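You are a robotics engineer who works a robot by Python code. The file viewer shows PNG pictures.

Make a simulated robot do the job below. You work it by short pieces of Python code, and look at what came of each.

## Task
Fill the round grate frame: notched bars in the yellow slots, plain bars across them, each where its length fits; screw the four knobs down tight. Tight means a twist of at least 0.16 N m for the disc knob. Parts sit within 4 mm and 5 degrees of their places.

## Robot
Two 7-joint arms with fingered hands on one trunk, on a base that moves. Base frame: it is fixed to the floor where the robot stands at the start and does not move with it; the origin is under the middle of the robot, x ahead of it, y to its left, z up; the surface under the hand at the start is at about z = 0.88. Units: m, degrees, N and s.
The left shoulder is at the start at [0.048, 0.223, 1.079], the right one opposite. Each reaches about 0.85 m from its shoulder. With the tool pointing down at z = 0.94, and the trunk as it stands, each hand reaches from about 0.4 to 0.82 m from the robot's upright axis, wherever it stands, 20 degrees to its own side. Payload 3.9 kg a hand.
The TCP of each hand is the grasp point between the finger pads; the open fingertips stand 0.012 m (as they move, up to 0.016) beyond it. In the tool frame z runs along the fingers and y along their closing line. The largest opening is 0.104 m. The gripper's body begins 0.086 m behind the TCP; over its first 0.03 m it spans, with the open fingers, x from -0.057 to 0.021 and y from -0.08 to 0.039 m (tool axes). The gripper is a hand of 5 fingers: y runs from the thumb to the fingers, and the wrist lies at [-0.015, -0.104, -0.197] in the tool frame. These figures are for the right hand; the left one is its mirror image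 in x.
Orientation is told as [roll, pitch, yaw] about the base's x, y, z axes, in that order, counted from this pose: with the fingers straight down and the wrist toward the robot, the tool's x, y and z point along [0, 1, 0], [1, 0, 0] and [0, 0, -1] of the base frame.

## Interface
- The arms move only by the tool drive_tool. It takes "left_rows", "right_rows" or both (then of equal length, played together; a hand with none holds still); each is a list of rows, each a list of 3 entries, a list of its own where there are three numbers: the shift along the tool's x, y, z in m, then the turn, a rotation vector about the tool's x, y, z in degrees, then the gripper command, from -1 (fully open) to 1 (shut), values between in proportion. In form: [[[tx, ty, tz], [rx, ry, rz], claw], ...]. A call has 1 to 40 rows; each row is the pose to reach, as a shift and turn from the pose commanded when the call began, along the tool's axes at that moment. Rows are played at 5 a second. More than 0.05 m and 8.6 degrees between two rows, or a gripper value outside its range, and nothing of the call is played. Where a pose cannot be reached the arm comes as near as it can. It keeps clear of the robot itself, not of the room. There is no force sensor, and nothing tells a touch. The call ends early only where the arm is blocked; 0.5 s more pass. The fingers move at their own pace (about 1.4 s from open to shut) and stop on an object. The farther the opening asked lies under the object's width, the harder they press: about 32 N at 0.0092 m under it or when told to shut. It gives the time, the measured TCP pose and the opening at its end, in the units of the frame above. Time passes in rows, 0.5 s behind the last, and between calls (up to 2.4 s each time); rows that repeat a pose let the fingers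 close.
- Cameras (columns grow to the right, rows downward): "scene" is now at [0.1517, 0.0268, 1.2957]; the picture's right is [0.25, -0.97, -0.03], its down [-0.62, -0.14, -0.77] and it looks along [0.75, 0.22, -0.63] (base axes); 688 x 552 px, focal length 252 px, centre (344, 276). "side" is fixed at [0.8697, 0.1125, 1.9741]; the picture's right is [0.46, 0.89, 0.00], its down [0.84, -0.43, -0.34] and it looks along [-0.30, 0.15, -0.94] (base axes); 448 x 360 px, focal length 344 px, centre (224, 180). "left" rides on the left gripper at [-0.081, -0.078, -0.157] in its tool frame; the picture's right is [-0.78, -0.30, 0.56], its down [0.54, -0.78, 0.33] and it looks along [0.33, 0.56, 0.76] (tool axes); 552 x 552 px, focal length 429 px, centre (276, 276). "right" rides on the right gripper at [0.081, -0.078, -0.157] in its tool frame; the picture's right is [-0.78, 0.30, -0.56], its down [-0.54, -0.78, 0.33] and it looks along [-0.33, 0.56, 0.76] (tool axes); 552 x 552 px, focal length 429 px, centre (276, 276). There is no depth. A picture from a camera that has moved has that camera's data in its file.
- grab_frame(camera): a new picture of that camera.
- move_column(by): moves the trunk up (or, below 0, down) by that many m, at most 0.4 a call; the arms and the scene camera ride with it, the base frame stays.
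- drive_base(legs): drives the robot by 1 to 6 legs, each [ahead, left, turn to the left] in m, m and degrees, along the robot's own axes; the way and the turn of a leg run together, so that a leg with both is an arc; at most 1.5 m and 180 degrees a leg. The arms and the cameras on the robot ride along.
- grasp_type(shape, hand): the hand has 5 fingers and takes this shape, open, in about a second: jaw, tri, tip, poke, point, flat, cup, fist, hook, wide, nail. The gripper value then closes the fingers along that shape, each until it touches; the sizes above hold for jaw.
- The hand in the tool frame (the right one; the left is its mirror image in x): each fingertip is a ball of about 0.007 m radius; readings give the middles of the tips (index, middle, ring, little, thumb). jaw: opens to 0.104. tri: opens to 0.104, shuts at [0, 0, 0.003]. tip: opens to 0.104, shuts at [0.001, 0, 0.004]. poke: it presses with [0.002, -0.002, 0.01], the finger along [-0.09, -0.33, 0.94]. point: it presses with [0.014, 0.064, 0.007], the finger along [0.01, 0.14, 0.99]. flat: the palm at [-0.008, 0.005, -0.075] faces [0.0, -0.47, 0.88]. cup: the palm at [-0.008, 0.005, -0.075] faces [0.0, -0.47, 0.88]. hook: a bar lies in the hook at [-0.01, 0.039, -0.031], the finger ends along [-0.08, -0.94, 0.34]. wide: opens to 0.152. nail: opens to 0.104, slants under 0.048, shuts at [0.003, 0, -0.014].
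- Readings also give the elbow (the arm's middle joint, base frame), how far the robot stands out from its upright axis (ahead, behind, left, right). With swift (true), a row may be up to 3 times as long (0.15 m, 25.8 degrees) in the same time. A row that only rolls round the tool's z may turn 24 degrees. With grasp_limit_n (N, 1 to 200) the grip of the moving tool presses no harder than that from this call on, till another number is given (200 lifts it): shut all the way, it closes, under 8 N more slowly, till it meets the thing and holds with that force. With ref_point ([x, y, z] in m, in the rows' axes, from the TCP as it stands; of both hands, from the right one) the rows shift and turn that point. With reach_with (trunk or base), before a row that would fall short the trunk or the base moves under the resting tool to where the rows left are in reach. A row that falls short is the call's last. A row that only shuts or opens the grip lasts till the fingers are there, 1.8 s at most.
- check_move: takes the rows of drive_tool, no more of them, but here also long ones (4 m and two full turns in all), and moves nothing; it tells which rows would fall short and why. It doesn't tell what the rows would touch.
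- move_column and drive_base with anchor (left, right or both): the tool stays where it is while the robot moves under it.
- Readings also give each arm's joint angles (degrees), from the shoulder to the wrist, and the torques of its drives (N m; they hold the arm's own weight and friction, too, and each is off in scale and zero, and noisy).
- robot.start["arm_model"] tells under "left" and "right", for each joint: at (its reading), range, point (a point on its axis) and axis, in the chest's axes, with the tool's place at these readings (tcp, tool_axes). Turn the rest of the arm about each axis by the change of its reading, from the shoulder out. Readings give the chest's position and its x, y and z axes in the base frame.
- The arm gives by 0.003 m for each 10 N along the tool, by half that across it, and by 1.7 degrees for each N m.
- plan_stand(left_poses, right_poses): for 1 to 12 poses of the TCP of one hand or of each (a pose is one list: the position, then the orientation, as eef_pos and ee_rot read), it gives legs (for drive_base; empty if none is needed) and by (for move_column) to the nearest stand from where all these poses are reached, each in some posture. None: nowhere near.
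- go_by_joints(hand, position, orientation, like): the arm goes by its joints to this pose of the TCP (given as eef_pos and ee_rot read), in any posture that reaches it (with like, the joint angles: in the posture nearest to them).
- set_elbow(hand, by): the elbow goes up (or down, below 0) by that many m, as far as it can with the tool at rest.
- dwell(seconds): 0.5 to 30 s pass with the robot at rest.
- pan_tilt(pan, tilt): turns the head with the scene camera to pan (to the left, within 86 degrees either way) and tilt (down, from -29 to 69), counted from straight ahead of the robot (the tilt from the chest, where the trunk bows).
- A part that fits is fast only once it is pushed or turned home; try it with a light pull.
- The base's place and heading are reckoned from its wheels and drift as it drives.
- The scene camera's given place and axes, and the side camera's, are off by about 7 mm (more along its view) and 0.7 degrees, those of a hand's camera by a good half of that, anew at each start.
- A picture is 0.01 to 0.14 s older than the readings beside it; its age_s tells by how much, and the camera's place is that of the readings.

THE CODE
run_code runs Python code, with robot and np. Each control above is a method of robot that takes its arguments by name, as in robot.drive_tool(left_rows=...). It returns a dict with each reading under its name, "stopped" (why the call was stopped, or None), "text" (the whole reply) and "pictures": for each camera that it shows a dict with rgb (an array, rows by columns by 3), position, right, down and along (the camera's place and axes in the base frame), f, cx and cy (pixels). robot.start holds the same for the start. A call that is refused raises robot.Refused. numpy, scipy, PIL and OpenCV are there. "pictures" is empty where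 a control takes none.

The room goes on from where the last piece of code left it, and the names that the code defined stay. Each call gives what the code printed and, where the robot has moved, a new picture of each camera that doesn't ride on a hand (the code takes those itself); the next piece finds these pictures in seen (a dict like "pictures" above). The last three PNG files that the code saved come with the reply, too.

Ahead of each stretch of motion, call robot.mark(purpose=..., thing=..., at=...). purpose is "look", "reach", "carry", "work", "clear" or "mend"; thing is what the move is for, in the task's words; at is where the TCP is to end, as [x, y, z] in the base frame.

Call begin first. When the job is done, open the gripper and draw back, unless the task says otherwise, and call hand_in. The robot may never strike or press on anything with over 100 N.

Request:
begin()

```text
The code runs in /workdir/runs/start0.
clock: 0.0
left_eef_pos: [0.3709, 0.3161, 1.1619]
left_ee_rot: [-0.1, 0.0, 0.1]
left_opening: 0.1037
left_shape: jaw
left_fingertips: [[-0.0058, 0.0582, 0.0029], [0.0112, 0.0595, 0.0041], [0.0284, 0.0605, -0.0001], [0.0417, 0.0572, -0.0187], [0.0005, -0.0595, 0.0017]]
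left_joint angles: [14.7, 119.4, 33.8, 115.3, 113.2, -79.9, 39.1]
left_joint torques: [4.96, 9.85, 4.55, -4.79, -0.59, 0.61, 0.05]
left_elbow: [0.0414, 0.5042, 1.2509]
right_eef_pos: [0.5024, 0.0197, 1.2147]
right_ee_rot: [0.0, 0.1, 0.0]
right_opening: 0.1033
right_shape: jaw
right_fingertips: [[0.0059, 0.058, 0.0029], [-0.0108, 0.0589, 0.004], [-0.028, 0.0585, -0.0002], [-0.0436, 0.0571, -0.0188], [0.0005, -0.0594, 0.0022]]
right_joint angles: [134.5, 8.8, -79.1, 72.0, -93.3, 100.4, -117.0]
right_joint torques: [13.4, 2.69, 7.34, -1.5, -0.75, -0.57, 0.0]
right_elbow: [0.3064, -0.2544, 1.2796]
trunk travel left (down, up): [-0.2, 0.191]
robot x, y, heading: [0.0003, -0.0003, 0.0]
stands out: [0.578, 0.415, 0.585, 0.323]
chest position: [0.0088, 0.0021, 1.0827]
chest axes: [[0.9912, -0.0002, -0.1321], [0.0, 1.0, -0.0017], [0.1321, 0.0017, 0.9912]]
head pan, tilt: [14.8, 31.8]
at 0 s; pictures: scene, side
```

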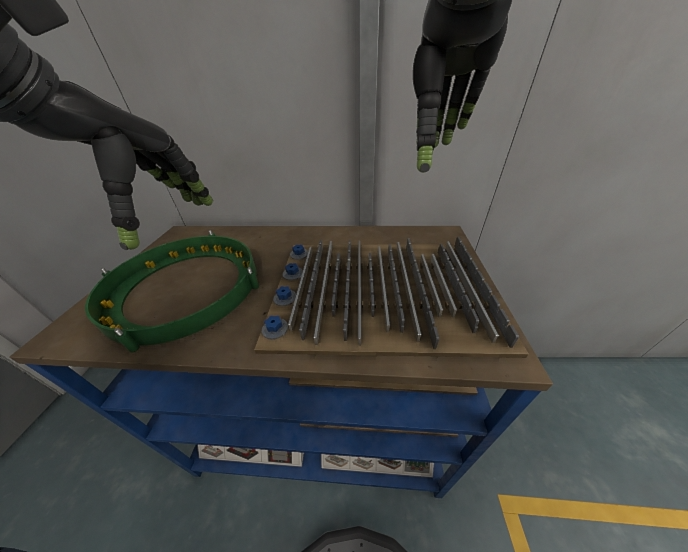

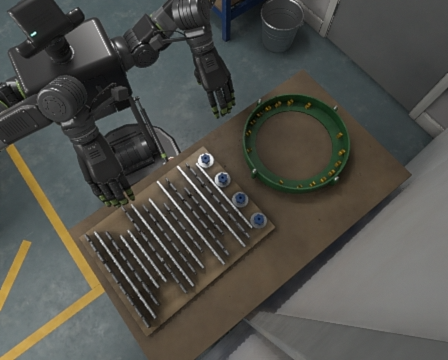

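```python
import numpy as np, cv2, json
from PIL import Image
s=robot.start
print(s.keys())
for k,v in s.items():
    if k not in('pictures','text'): print(k,v)
P={}
for c in ['scene','side','left','right']:
    r=robot.grab_frame(camera=c)
    p=r['pictures'][c]; P[c]=p
    print(c,{k:v for k,v in p.items() if k!='rgb'})
    Image.fromarray(p['rgb']).save(f'{c}0.png')
def crop(p,x0,y0,x1,y1,sc,name):
    im=p['rgb'] if isinstance(p,dict) else p
    im=im[y0:y1,x0:x1]
    Image.fromarray(cv2.resize(im,None,fx=sc,fy=sc,interpolation=cv2.INTER_CUBIC)).save(name)
crop(P['scene'],70,210,310,370,5,'a.png')
crop(P['scene'],240,220,540,370,5,'b.png')
crop(P['side'],60,70,380,350,4,'c.png')
```

```text
dict_keys(['stopped', 'text', 'clock', 'left_eef_pos', 'left_ee_rot', 'left_opening', 'left_shape', 'left_fingertips', 'left_joint angles', 'left_joint torques', 'left_elbow', 'right_eef_pos', 'right_ee_rot', 'right_opening', 'right_shape', 'right_fingertips', 'right_joint angles', 'right_joint torques', 'right_elbow', 'trunk travel left (down, up)', 'robot x, y, heading', 'stands out', 'chest position', 'chest axes', 'head pan, tilt', 'pictures', 'arm_model'])
stopped None
clock 0.0
left_eef_pos [0.3709, 0.3161, 1.1619]
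left_ee_rot [-0.1, 0.0, 0.1]
left_opening 0.1037
left_shape jaw
left_fingertips [[-0.0058, 0.0582, 0.0029], [0.0112, 0.0595, 0.0041], [0.0284, 0.0605, -0.0001], [0.0417, 0.0572, -0.0187], [0.0005, -0.0595, 0.0017]]
left_joint angles [14.7, 119.4, 33.8, 115.3, 113.2, -79.9, 39.1]
left_joint torques [4.96, 9.85, 4.55, -4.79, -0.59, 0.61, 0.05]
left_elbow [0.0414, 0.5042, 1.2509]
right_eef_pos [0.5024, 0.0197, 1.2147]
right_ee_rot [0.0, 0.1, 0.0]
right_opening 0.1033
right_shape jaw
right_fingertips [[0.0059, 0.058, 0.0029], [-0.0108, 0.0589, 0.004], [-0.028, 0.0585, -0.0002], [-0.0436, 0.0571, -0.0188], [0.0005, -0.0594, 0.0022]]
right_joint angles [134.5, 8.8, -79.1, 72.0, -93.3, 100.4, -117.0]
right_joint torques [13.4, 2.69, 7.34, -1.5, -0.75, -0.57, 0.0]
right_elbow [0.3064, -0.2544, 1.2796]
trunk travel left (down, up) [-0.2, 0.191]
robot x, y, heading [0.0003, -0.0003, 0.0]
stands out [0.578, 0.415, 0.585, 0.323]
chest position [0.0088, 0.0021, 1.0827]
chest axes [[0.9912, -0.0002, -0.1321], [0.0, 1.0, -0.0017], [0.1321, 0.0017, 0.9912]]
head pan, tilt [14.8, 31.8]
arm_model {'left': {'at': [14.68, 119.44, 33.82, 115.33, 113.16, -79.87, 39.08], 'range': [[-66.0, 170.0], [-23.0, 147.0], [-147.0, 147.0], [2.0, 144.0], [-164.0, 164.0], [-115.0, 115.0], [-172.0, 172.0]], 'point': [[0.039, 0.1517, 0.0008], [0.039, 0.2212, 0.0009], [0.0267, 0.3068, 0.0478], [0.0116, 0.5008, 0.1707], [0.0799, 0.4541, 0.2248], [0.2173, 0.3266, 0.3092], [0.2559, 0.3267, 0.27]], 'axis': [[0.0002, -1.0, -0.0017], [0.9671, -0.0002, 0.2542], [0.1251, -0.8701, -0.4768], [0.7222, 0.4094, -0.5576], [-0.6684, 0.6203, -0.4103], [-0.4476, -0.7761, -0.4441], [-0.7023, -0.0023, 0.7119]], 'slides': [False, False, False, False, False, False, False], 'tcp': [0.347, 0.3121, 0.1275], 'tool_axes': [[-0.0015, 1.0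, 0.0018], [0.9912, 0.0013, 0.1324], [0.1324, 0.002, -0.9912]]}, 'right': {'at': [134.54, 8.76, -79.07, 72.02, -93.35, 100.35, -117.01], 'range': [[-66.0, 170.0], [-23.0, 147.0], [-147.0, 147.0], [2.0, 144.0], [-164.0, 164.0], [-115.0, 115.0], [-172.0, 172.0]], 'point': [[0.0391, -0.1553, 0.0003], [0.0391, -0.2249, 0.0002], [0.1083, -0.2399, 0.0683], [0.2691, -0.2557, 0.2322], [0.3013, -0.1799, 0.2869], [0.3407, 0.0001, 0.3782], [0.3793, 0.0002, 0.339]], 'axis': [[0.0002, -1.0, -0.0017], [0.702, 0.0013, -0.7121], [0.7039, -0.1534, 0.6936], [-0.7098, -0.1887, 0.6786], [0.1917, 0.8753, 0.444], [-0.6352, 0.4555, -0.6238], [0.7016, 0.0025, -0.7126]], 'slides': [False, False, False, False, False, False, False], 'tcp': [0.4701, 0.0157, 0.1964], 'tool_axes': [[-0.0007, 1.0, 0.0028], [0.9913, 0.0003, 0.1315], [0.1315, 0.0029, -0.9913]]}}
scene {'position': array([0.1517, 0.0268, 1.2957]), 'right': array([ 0.2526, -0.967 , -0.032 ]), 'down': array([-0.6173, -0.1356, -0.7749]), 'along': array([ 0.7451,  0.2155, -0.6312]), 'f': 251.7, 'cx': 344.0, 'cy': 276.0, 'age_s': 0.056}
side {'position': array([0.8697, 0.1125, 1.9741]), 'right': array([0.4557, 0.8901, 0.    ]), 'down': array([ 0.8379, -0.429 , -0.3374]), 'along': array([-0.3004,  0.1538, -0.9413]), 'f': 344.1, 'cx': 224.0, 'cy': 180.0, 'age_s': 0.119}
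left {'position': array([0.2919, 0.2349, 1.3186]), 'right': array([-0.2944, -0.7776, -0.5557]), 'down': array([-0.7773,  0.5331, -0.3341]), 'along': array([ 0.556 ,  0.3335, -0.7613]), 'f': 429.4, 'cx': 276.0, 'cy': 276.0, 'age_s': 0.05}
right {'position': array([0.4246, 0.1014, 1.3728]), 'right': array([ 0.2985, -0.7755,  0.5563]), 'down': array([-0.7762, -0.5364, -0.3312]), 'along': array([ 0.5553, -0.333 , -0.7621]), 'f': 429.4, 'cx': 276.0, 'cy': 276.0, 'age_s': 0.026}
at 0 s; pictures: a.png, b.png, c.png
```

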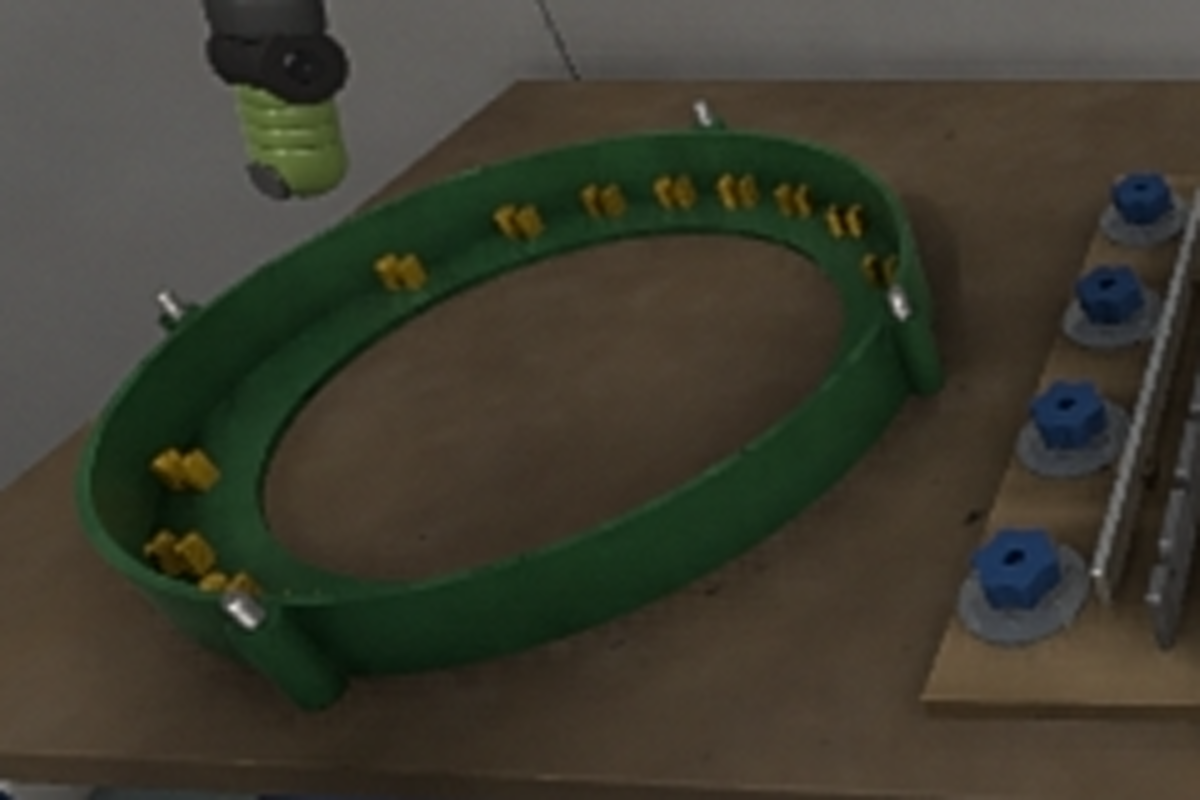

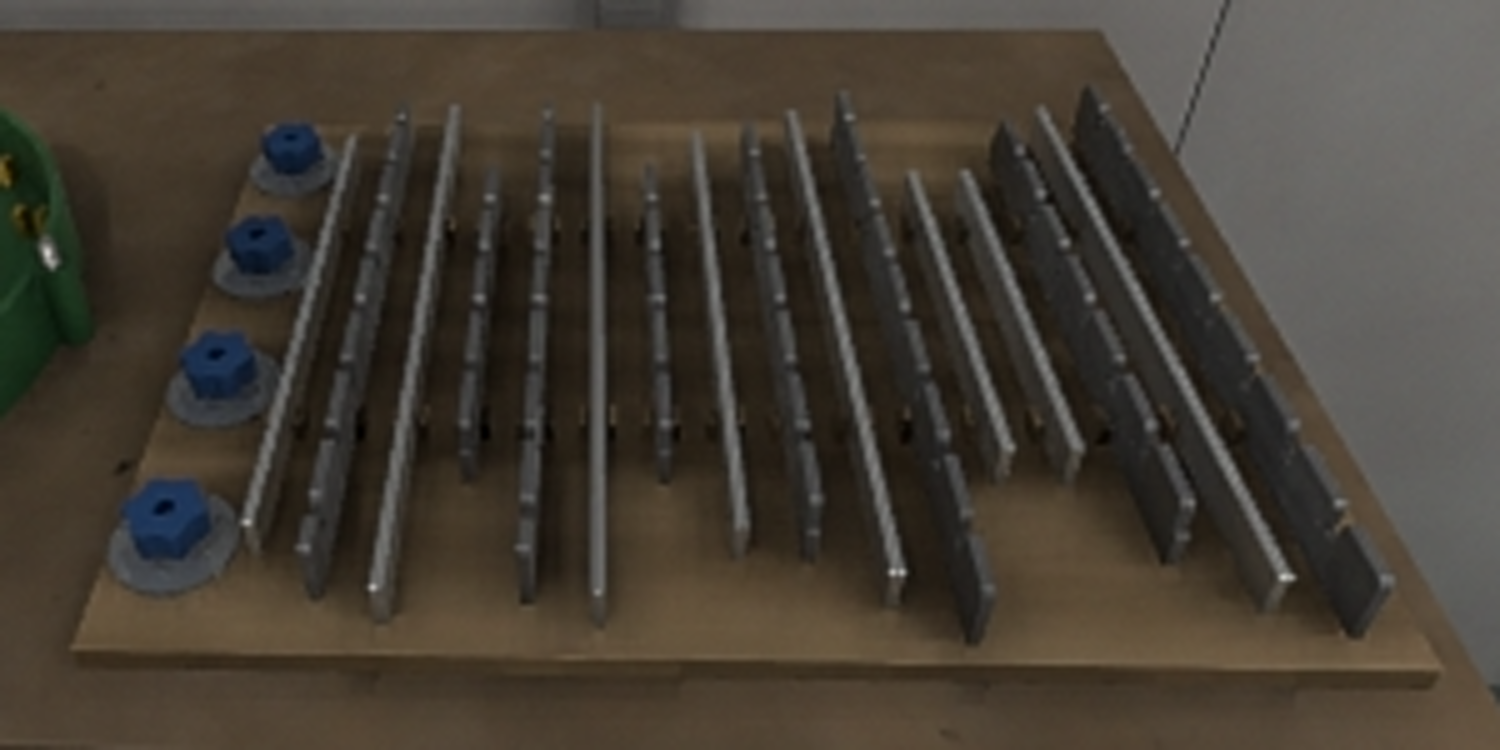

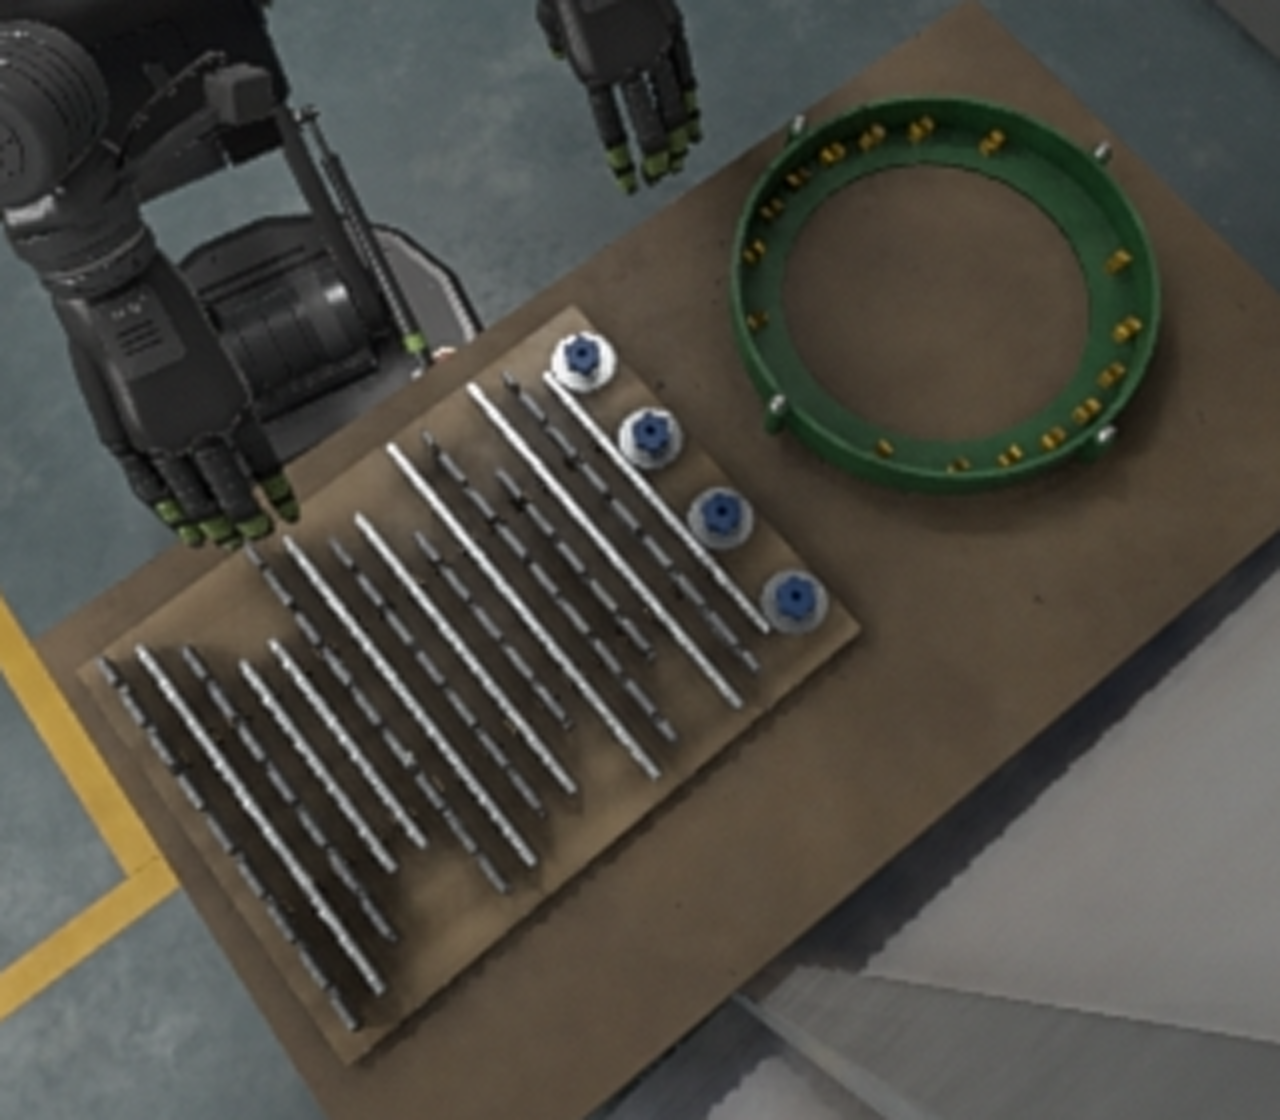

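```python
crop(P['left'],0,0,552,552,2,'a.png')
crop(P['right'],0,0,552,552,2,'b.png')
import os;print(os.listdir('.'))
```

```text
['now.json', '.link', 'left0.png', '.new', 'a.png', '.mark', 'c.png', 'side0.png', '.shown', 'right0.png', 'scene0.png', 'printed.txt', 'pics', 'b.png']
at 0 s; pictures: a.png, b.png
```

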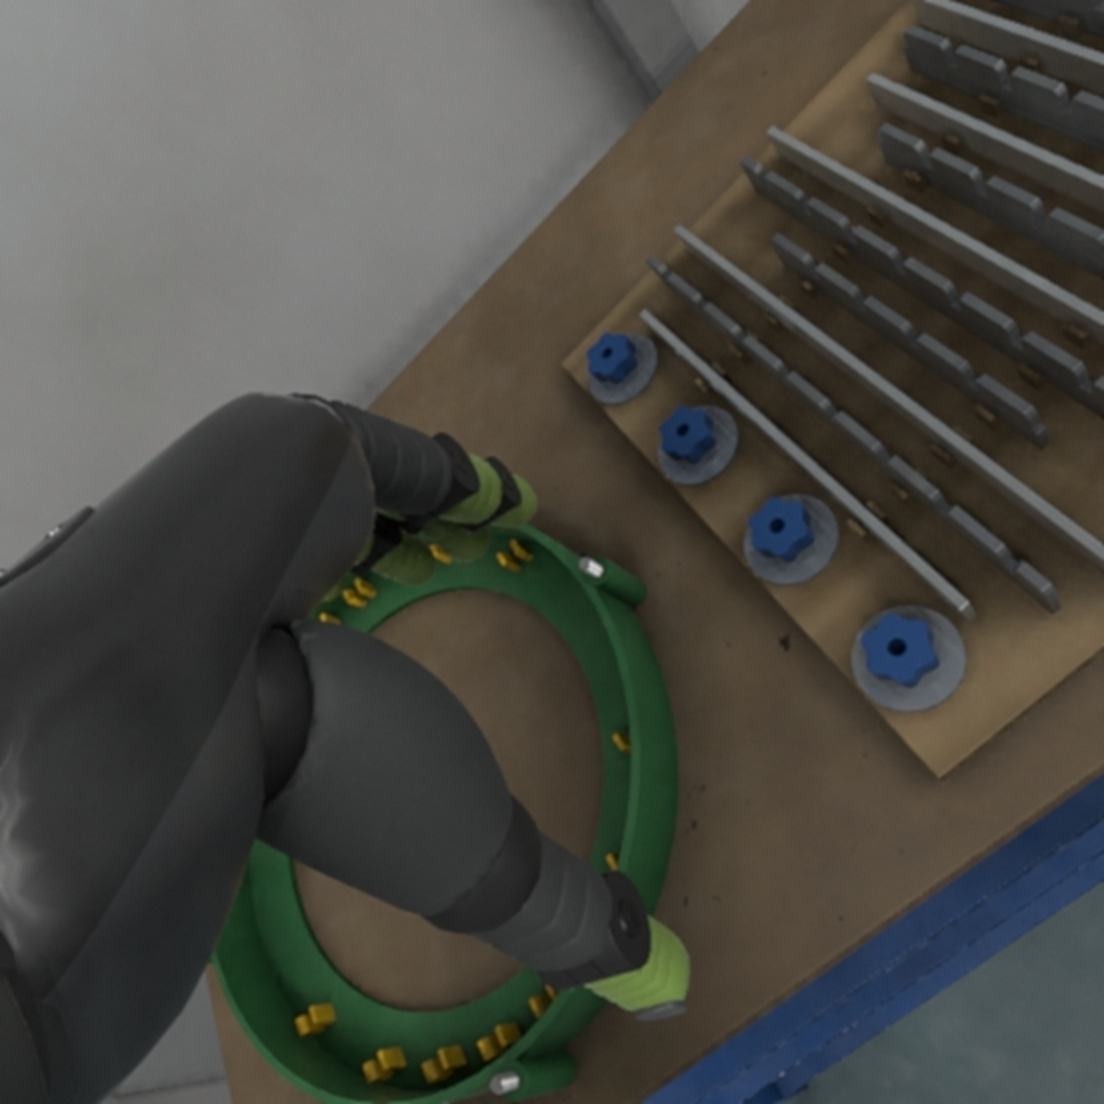

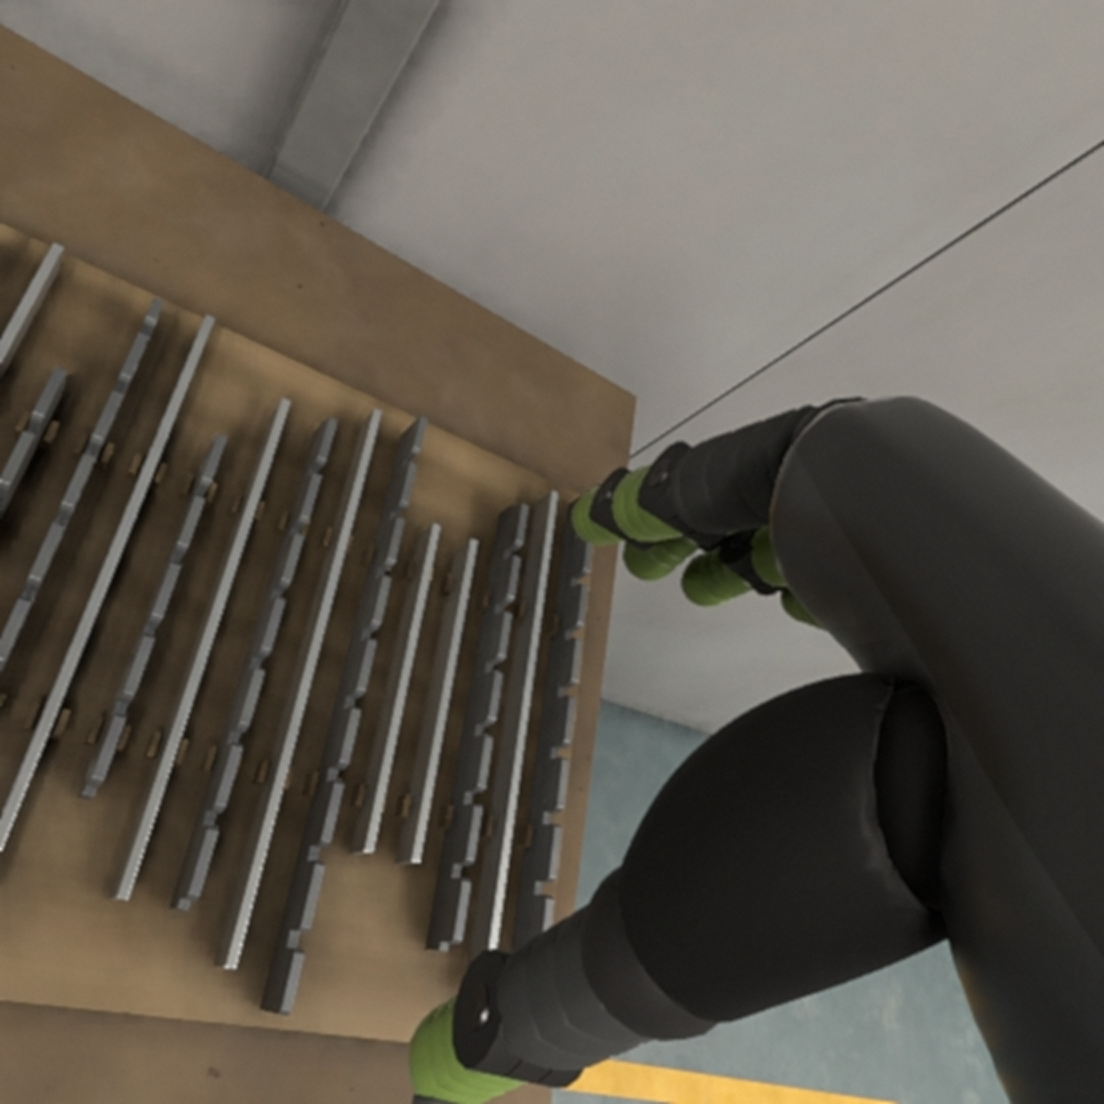

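```python
from scipy.spatial.transform import Rotation as Rot
from scipy.optimize import least_squares
def ray(p,u,v):
    d=p['along']+p['right']*(u-p['cx'])/p['f']+p['down']*(v-p['cy'])/p['f']
    return p['position'],d/np.linalg.norm(d)
def proj(p,X):
    X=np.asarray(X,float); d=X-p['position']
    z=d@p['along']
    return np.stack([p['cx']+p['f']*(d@p['right'])/z,p['cy']+p['f']*(d@p['down'])/z],-1)
def onz(p,u,v,z):
    o,d=ray(p,u,v); return o+d*(z-o[2])/d[2]
def tri(obs):
    A=np.zeros((3,3));b=np.zeros(3)
    for p,u,v in obs:
        o,d=ray(p,u,v);M=np.eye(3)-np.outer(d,d);A+=M;b+=M@o
    X=np.linalg.solve(A,b)
    return X,[np.round(proj(p,X)-[u,v],1).tolist() for p,u,v in obs]
def sA(x,y): return (P['scene'],70+x/5,210+y/5)
def sB(x,y): return (P['scene'],240+x/5,220+y/5)
def sC(x,y): return (P['side'],60+x/4,70+y/4)
def sL(x,y): return (P['left'],x/2,y/2)
def sR(x,y): return (P['right'],x/2,y/2)
np.set_printoptions(precision=4,suppress=True,linewidth=160)
for n,o in {'k0':[sB(165,507),sC(581,353),sL(897,648)],'k1':[sB(215,353),sC(651,431),sL(777,526)],'k2':[sB(257,233),sC(722,512),sL(682,430)],'k3':[sB(291,136),sC(796,596),sL(607,353)],
 'trayNL':[sB(75,648),sC(573,306),sL(940,775)],'trayNR':[sB(1440,668),sC(78,668)],'trayFL':[sC(860,627),sL(563,365)],
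 'studR':[sA(895,293),sC(778,402),sL(588,566)],'studN':[sA(236,603),sC(799,122),sL(503,1083)],'studL':[sA(165,297),sC(1103,150)],'studF':[sA(701,106),sC(1107,433)],
 'tabFR':[sB(1102,32),sR(636,397)]}.items():
    print(n,*tri(o))
a=robot.grab_frame(camera='scene')['pictures']['scene']['rgb'].astype(float)
print(np.abs(a-P['scene']['rgb']).mean())
```

```text
k0 [0.4337 0.2647 0.9106] [[-2.1, 0.6], [-0.1, 0.4], [1.5, -2.8]]
k1 [0.5224 0.2847 0.9106] [[-1.8, 0.5], [-0.3, 0.4], [0.8, -2.4]]
k2 [0.6109 0.3038 0.9114] [[-1.9, 0.3], [-0.2, 0.5], [1.3, -2.3]]
k3 [0.6987 0.3225 0.9124] [[-2.0, 0.3], [-0.4, 0.7], [1.3, -2.3]]
trayNL [0.3803 0.281  0.8854] [[-2.0, 0.4], [-0.2, 0.4], [0.8, -1.9]]
trayNR [ 0.4851 -0.2082  0.8925] [[-3.5, -0.5], [-1.7, 0.2]]
trayFL [0.7387 0.3631 0.8877] [[0.1, -0.1], [0.2, -0.1]]
studR [0.5541 0.3845 0.9332] [[-1.7, 0.8], [-0.2, 0.3], [0.2, -2.9]]
studN [0.3313 0.5279 0.9317] [[-1.4, 0.5], [-0.3, 0.4], [-0.8, -1.3]]
studL [0.4775 0.7493 0.9315] [[-1.2, -0.2], [-0.2, 0.6]]
studF [0.6998 0.6046 0.9339] [[-1.3, -0.3], [-0.6, 1.0]]
tabFR [ 0.9819 -0.1424  0.877 ] [[-1.4, 0.5], [2.5, 0.6]]
0.799058743399618
at 0 s; pictures: none, as the robot has not moved
```

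```python
def avgframe(c,n=6):
    ps=[robot.grab_frame(camera=c)['pictures'][c] for i in range(n)]
    p=dict(ps[-1]); p['rgb']=np.clip(np.mean([q['rgb'].astype(float) for q in ps],0)+0.5,0,255).astype(np.uint8)
    return p
def zoom(p,x0,y0,x1,y1,sc,name,gain=1.5,grid=20,segs=None,pts=None):
    im=(p['rgb'] if isinstance(p,dict) else p)[y0:y1,x0:x1].astype(np.float32)
    im=cv2.resize(im,None,fx=sc,fy=sc,interpolation=cv2.INTER_CUBIC)
    im=np.ascontiguousarray(np.clip(im*gain,0,255).astype(np.uint8))
    T=lambda u,v:(int(round(((u-x0)*sc-0.5)*16)),int(round(((v-y0)*sc-0.5)*16)))
    if grid:
        for x in range((x0//grid+1)*grid,x1,grid):
            X=(x-x0)*sc;cv2.line(im,(X,0),(X,8),(255,255,0),1);cv2.putText(im,str(x),(X-12,20),0,0.4,(255,255,0),1)
        for y in range((y0//grid+1)*grid,y1,grid):
            Y=(y-y0)*sc;cv2.line(im,(0,Y),(8,Y),(255,255,0),1);cv2.putText(im,str(y),(10,Y+4),0,0.4,(255,255,0),1)
    if segs is not None:
        for a,b,*c in segs:
            if max(abs(a[0]),abs(a[1]),abs(b[0]),abs(b[1]))<3000: cv2.line(im,T(*a),T(*b),c[0] if c else (255,0,0),1,cv2.LINE_AA,4)
    if pts is not None:
        for a in pts: cv2.circle(im,T(a[0],a[1]),40,(255,0,255),1,cv2.LINE_AA,4)
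    Image.fromarray(im).save(name)
for c in P: P[c]=avgframe(c)
P0=dict(P)
zoom(P['left'],272,0,552,220,5,'a.png')
zoom(P['left'],352,180,552,400,5,'b.png')
zoom(P['right'],0,180,320,540,4,'c.png')
```

```text
at 0 s; pictures: a.png, b.png, c.png
```

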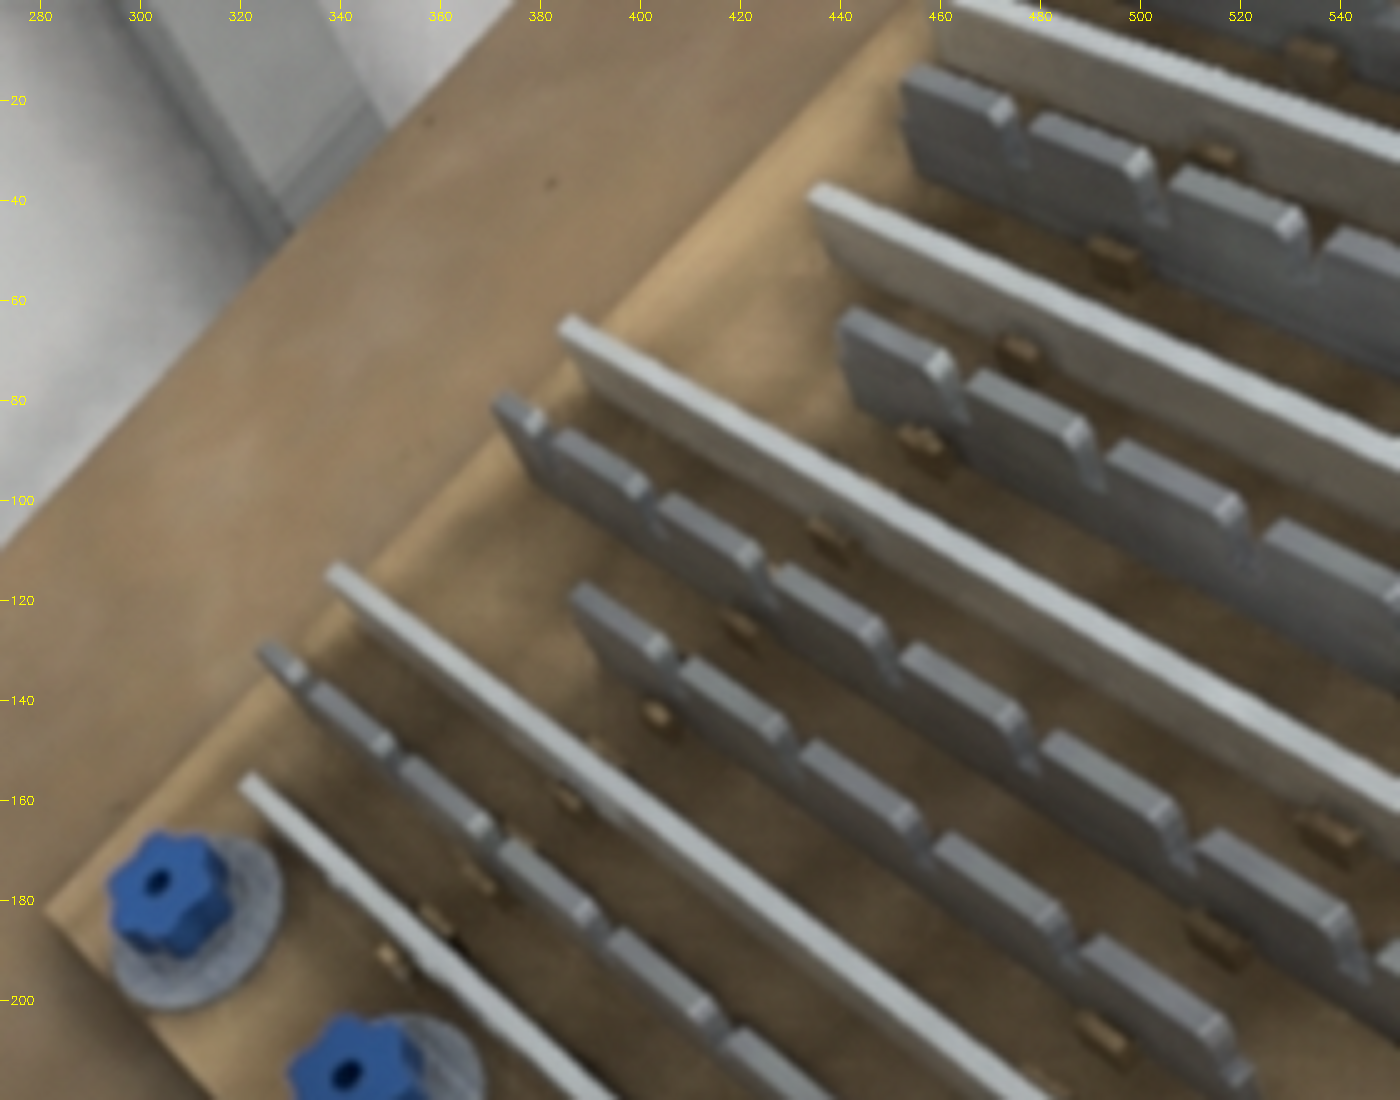

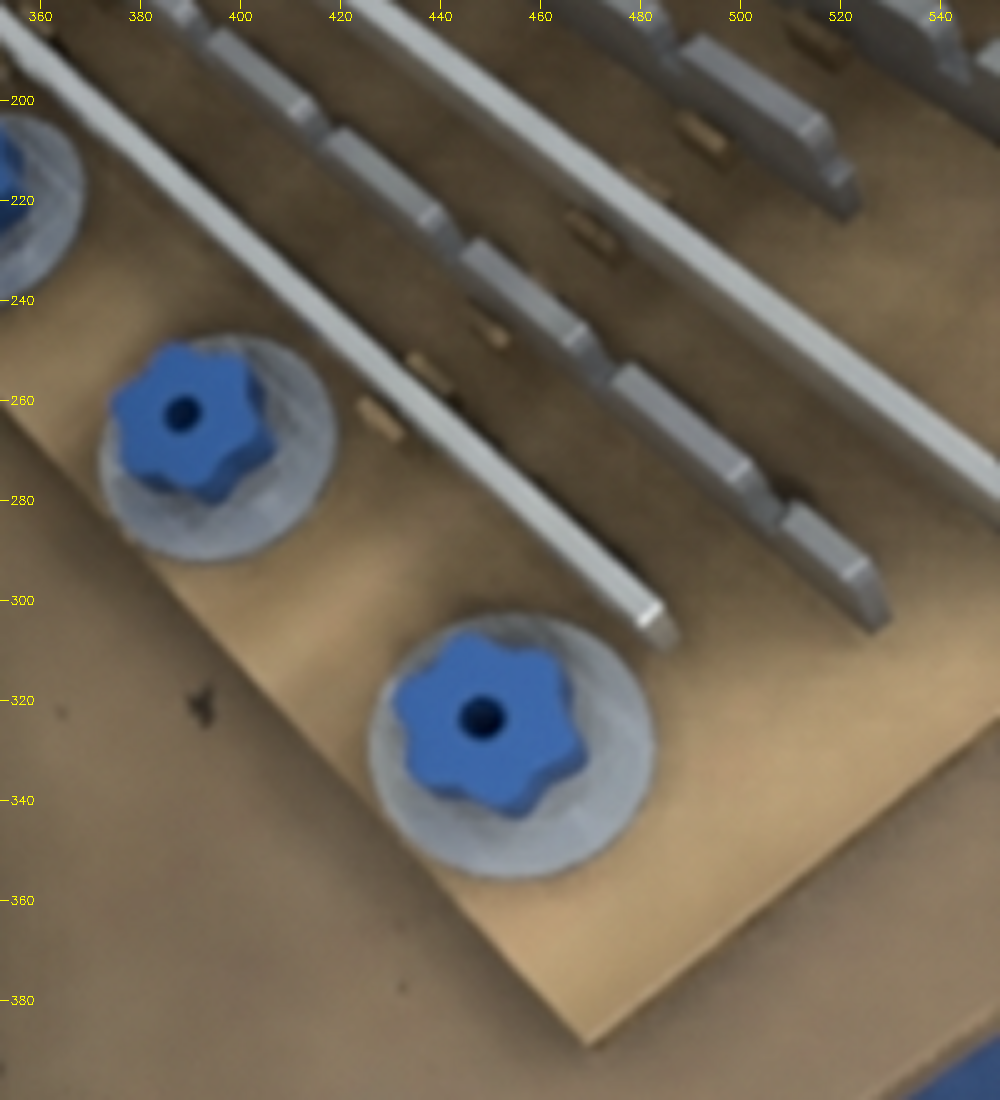

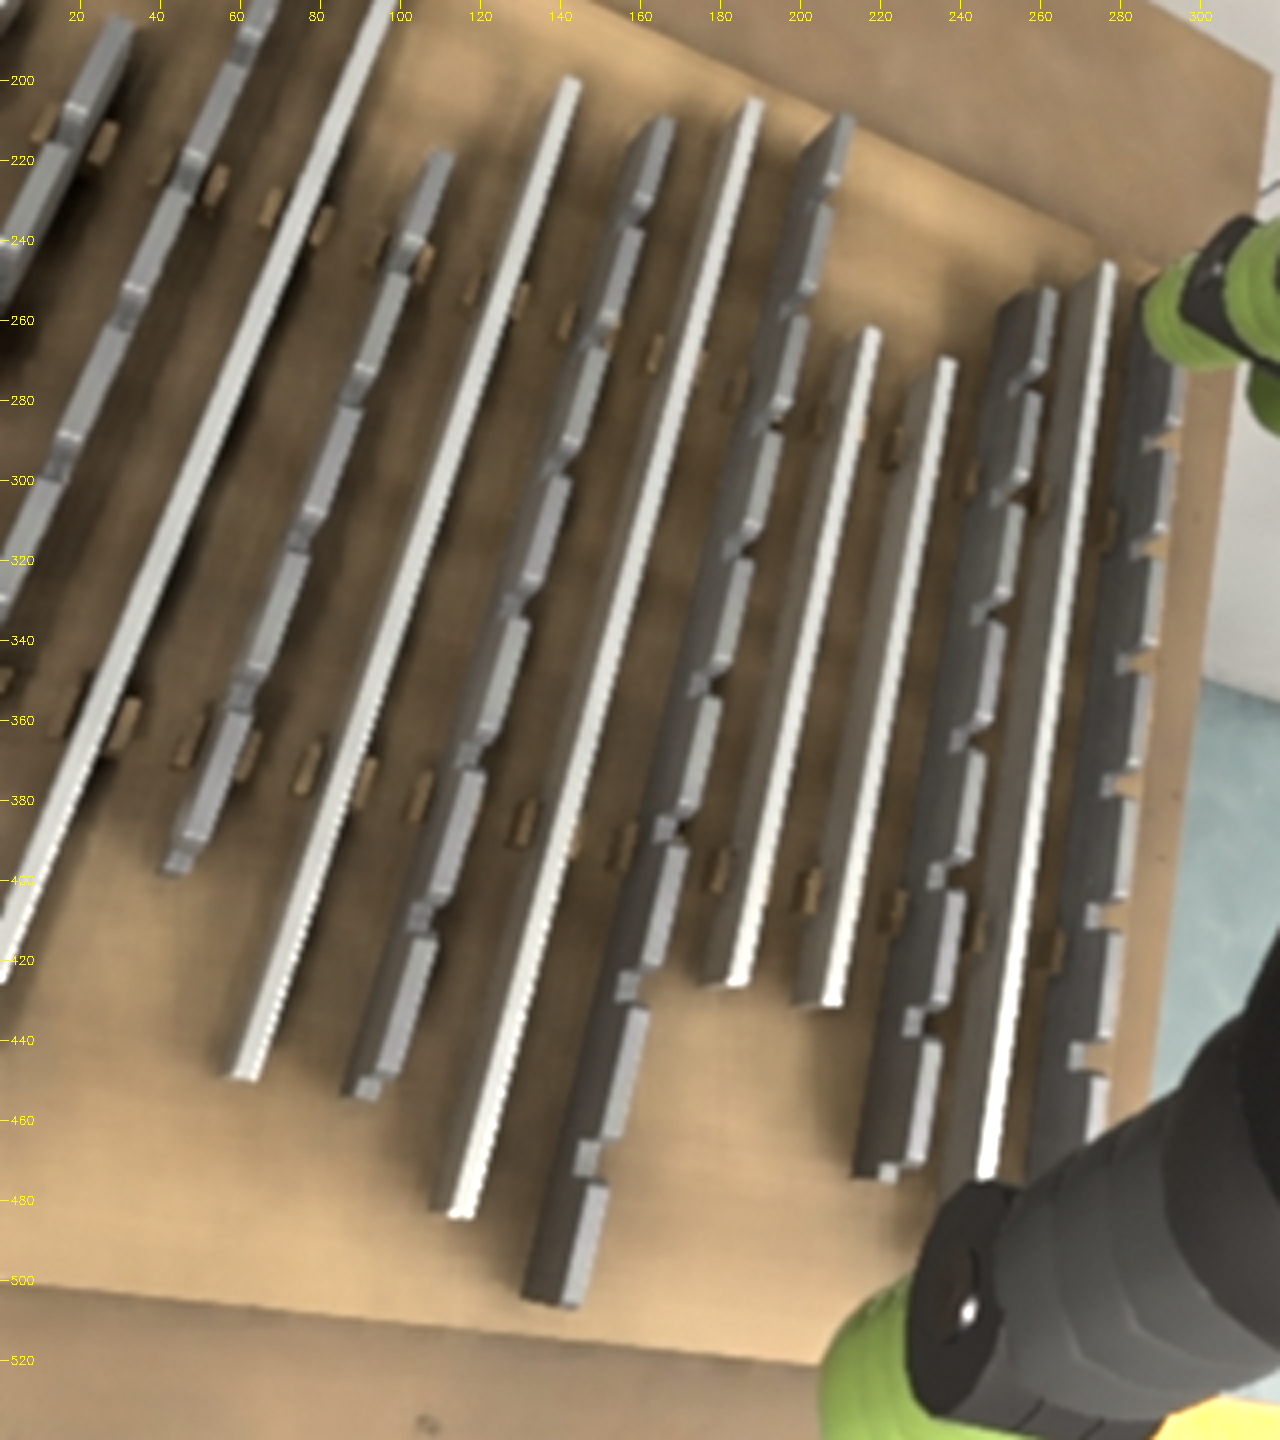

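```python
zoom(P['scene'],250,230,400,360,8,'a.png',gain=1.8,grid=10)
zoom(P['scene'],380,230,540,365,8,'b.png',gain=1.8,grid=10)
zoom(P['side'],230,85,360,200,9,'c.png',gain=1.8,grid=10)
```

```text
at 0 s; pictures: a.png, b.png, c.png
```

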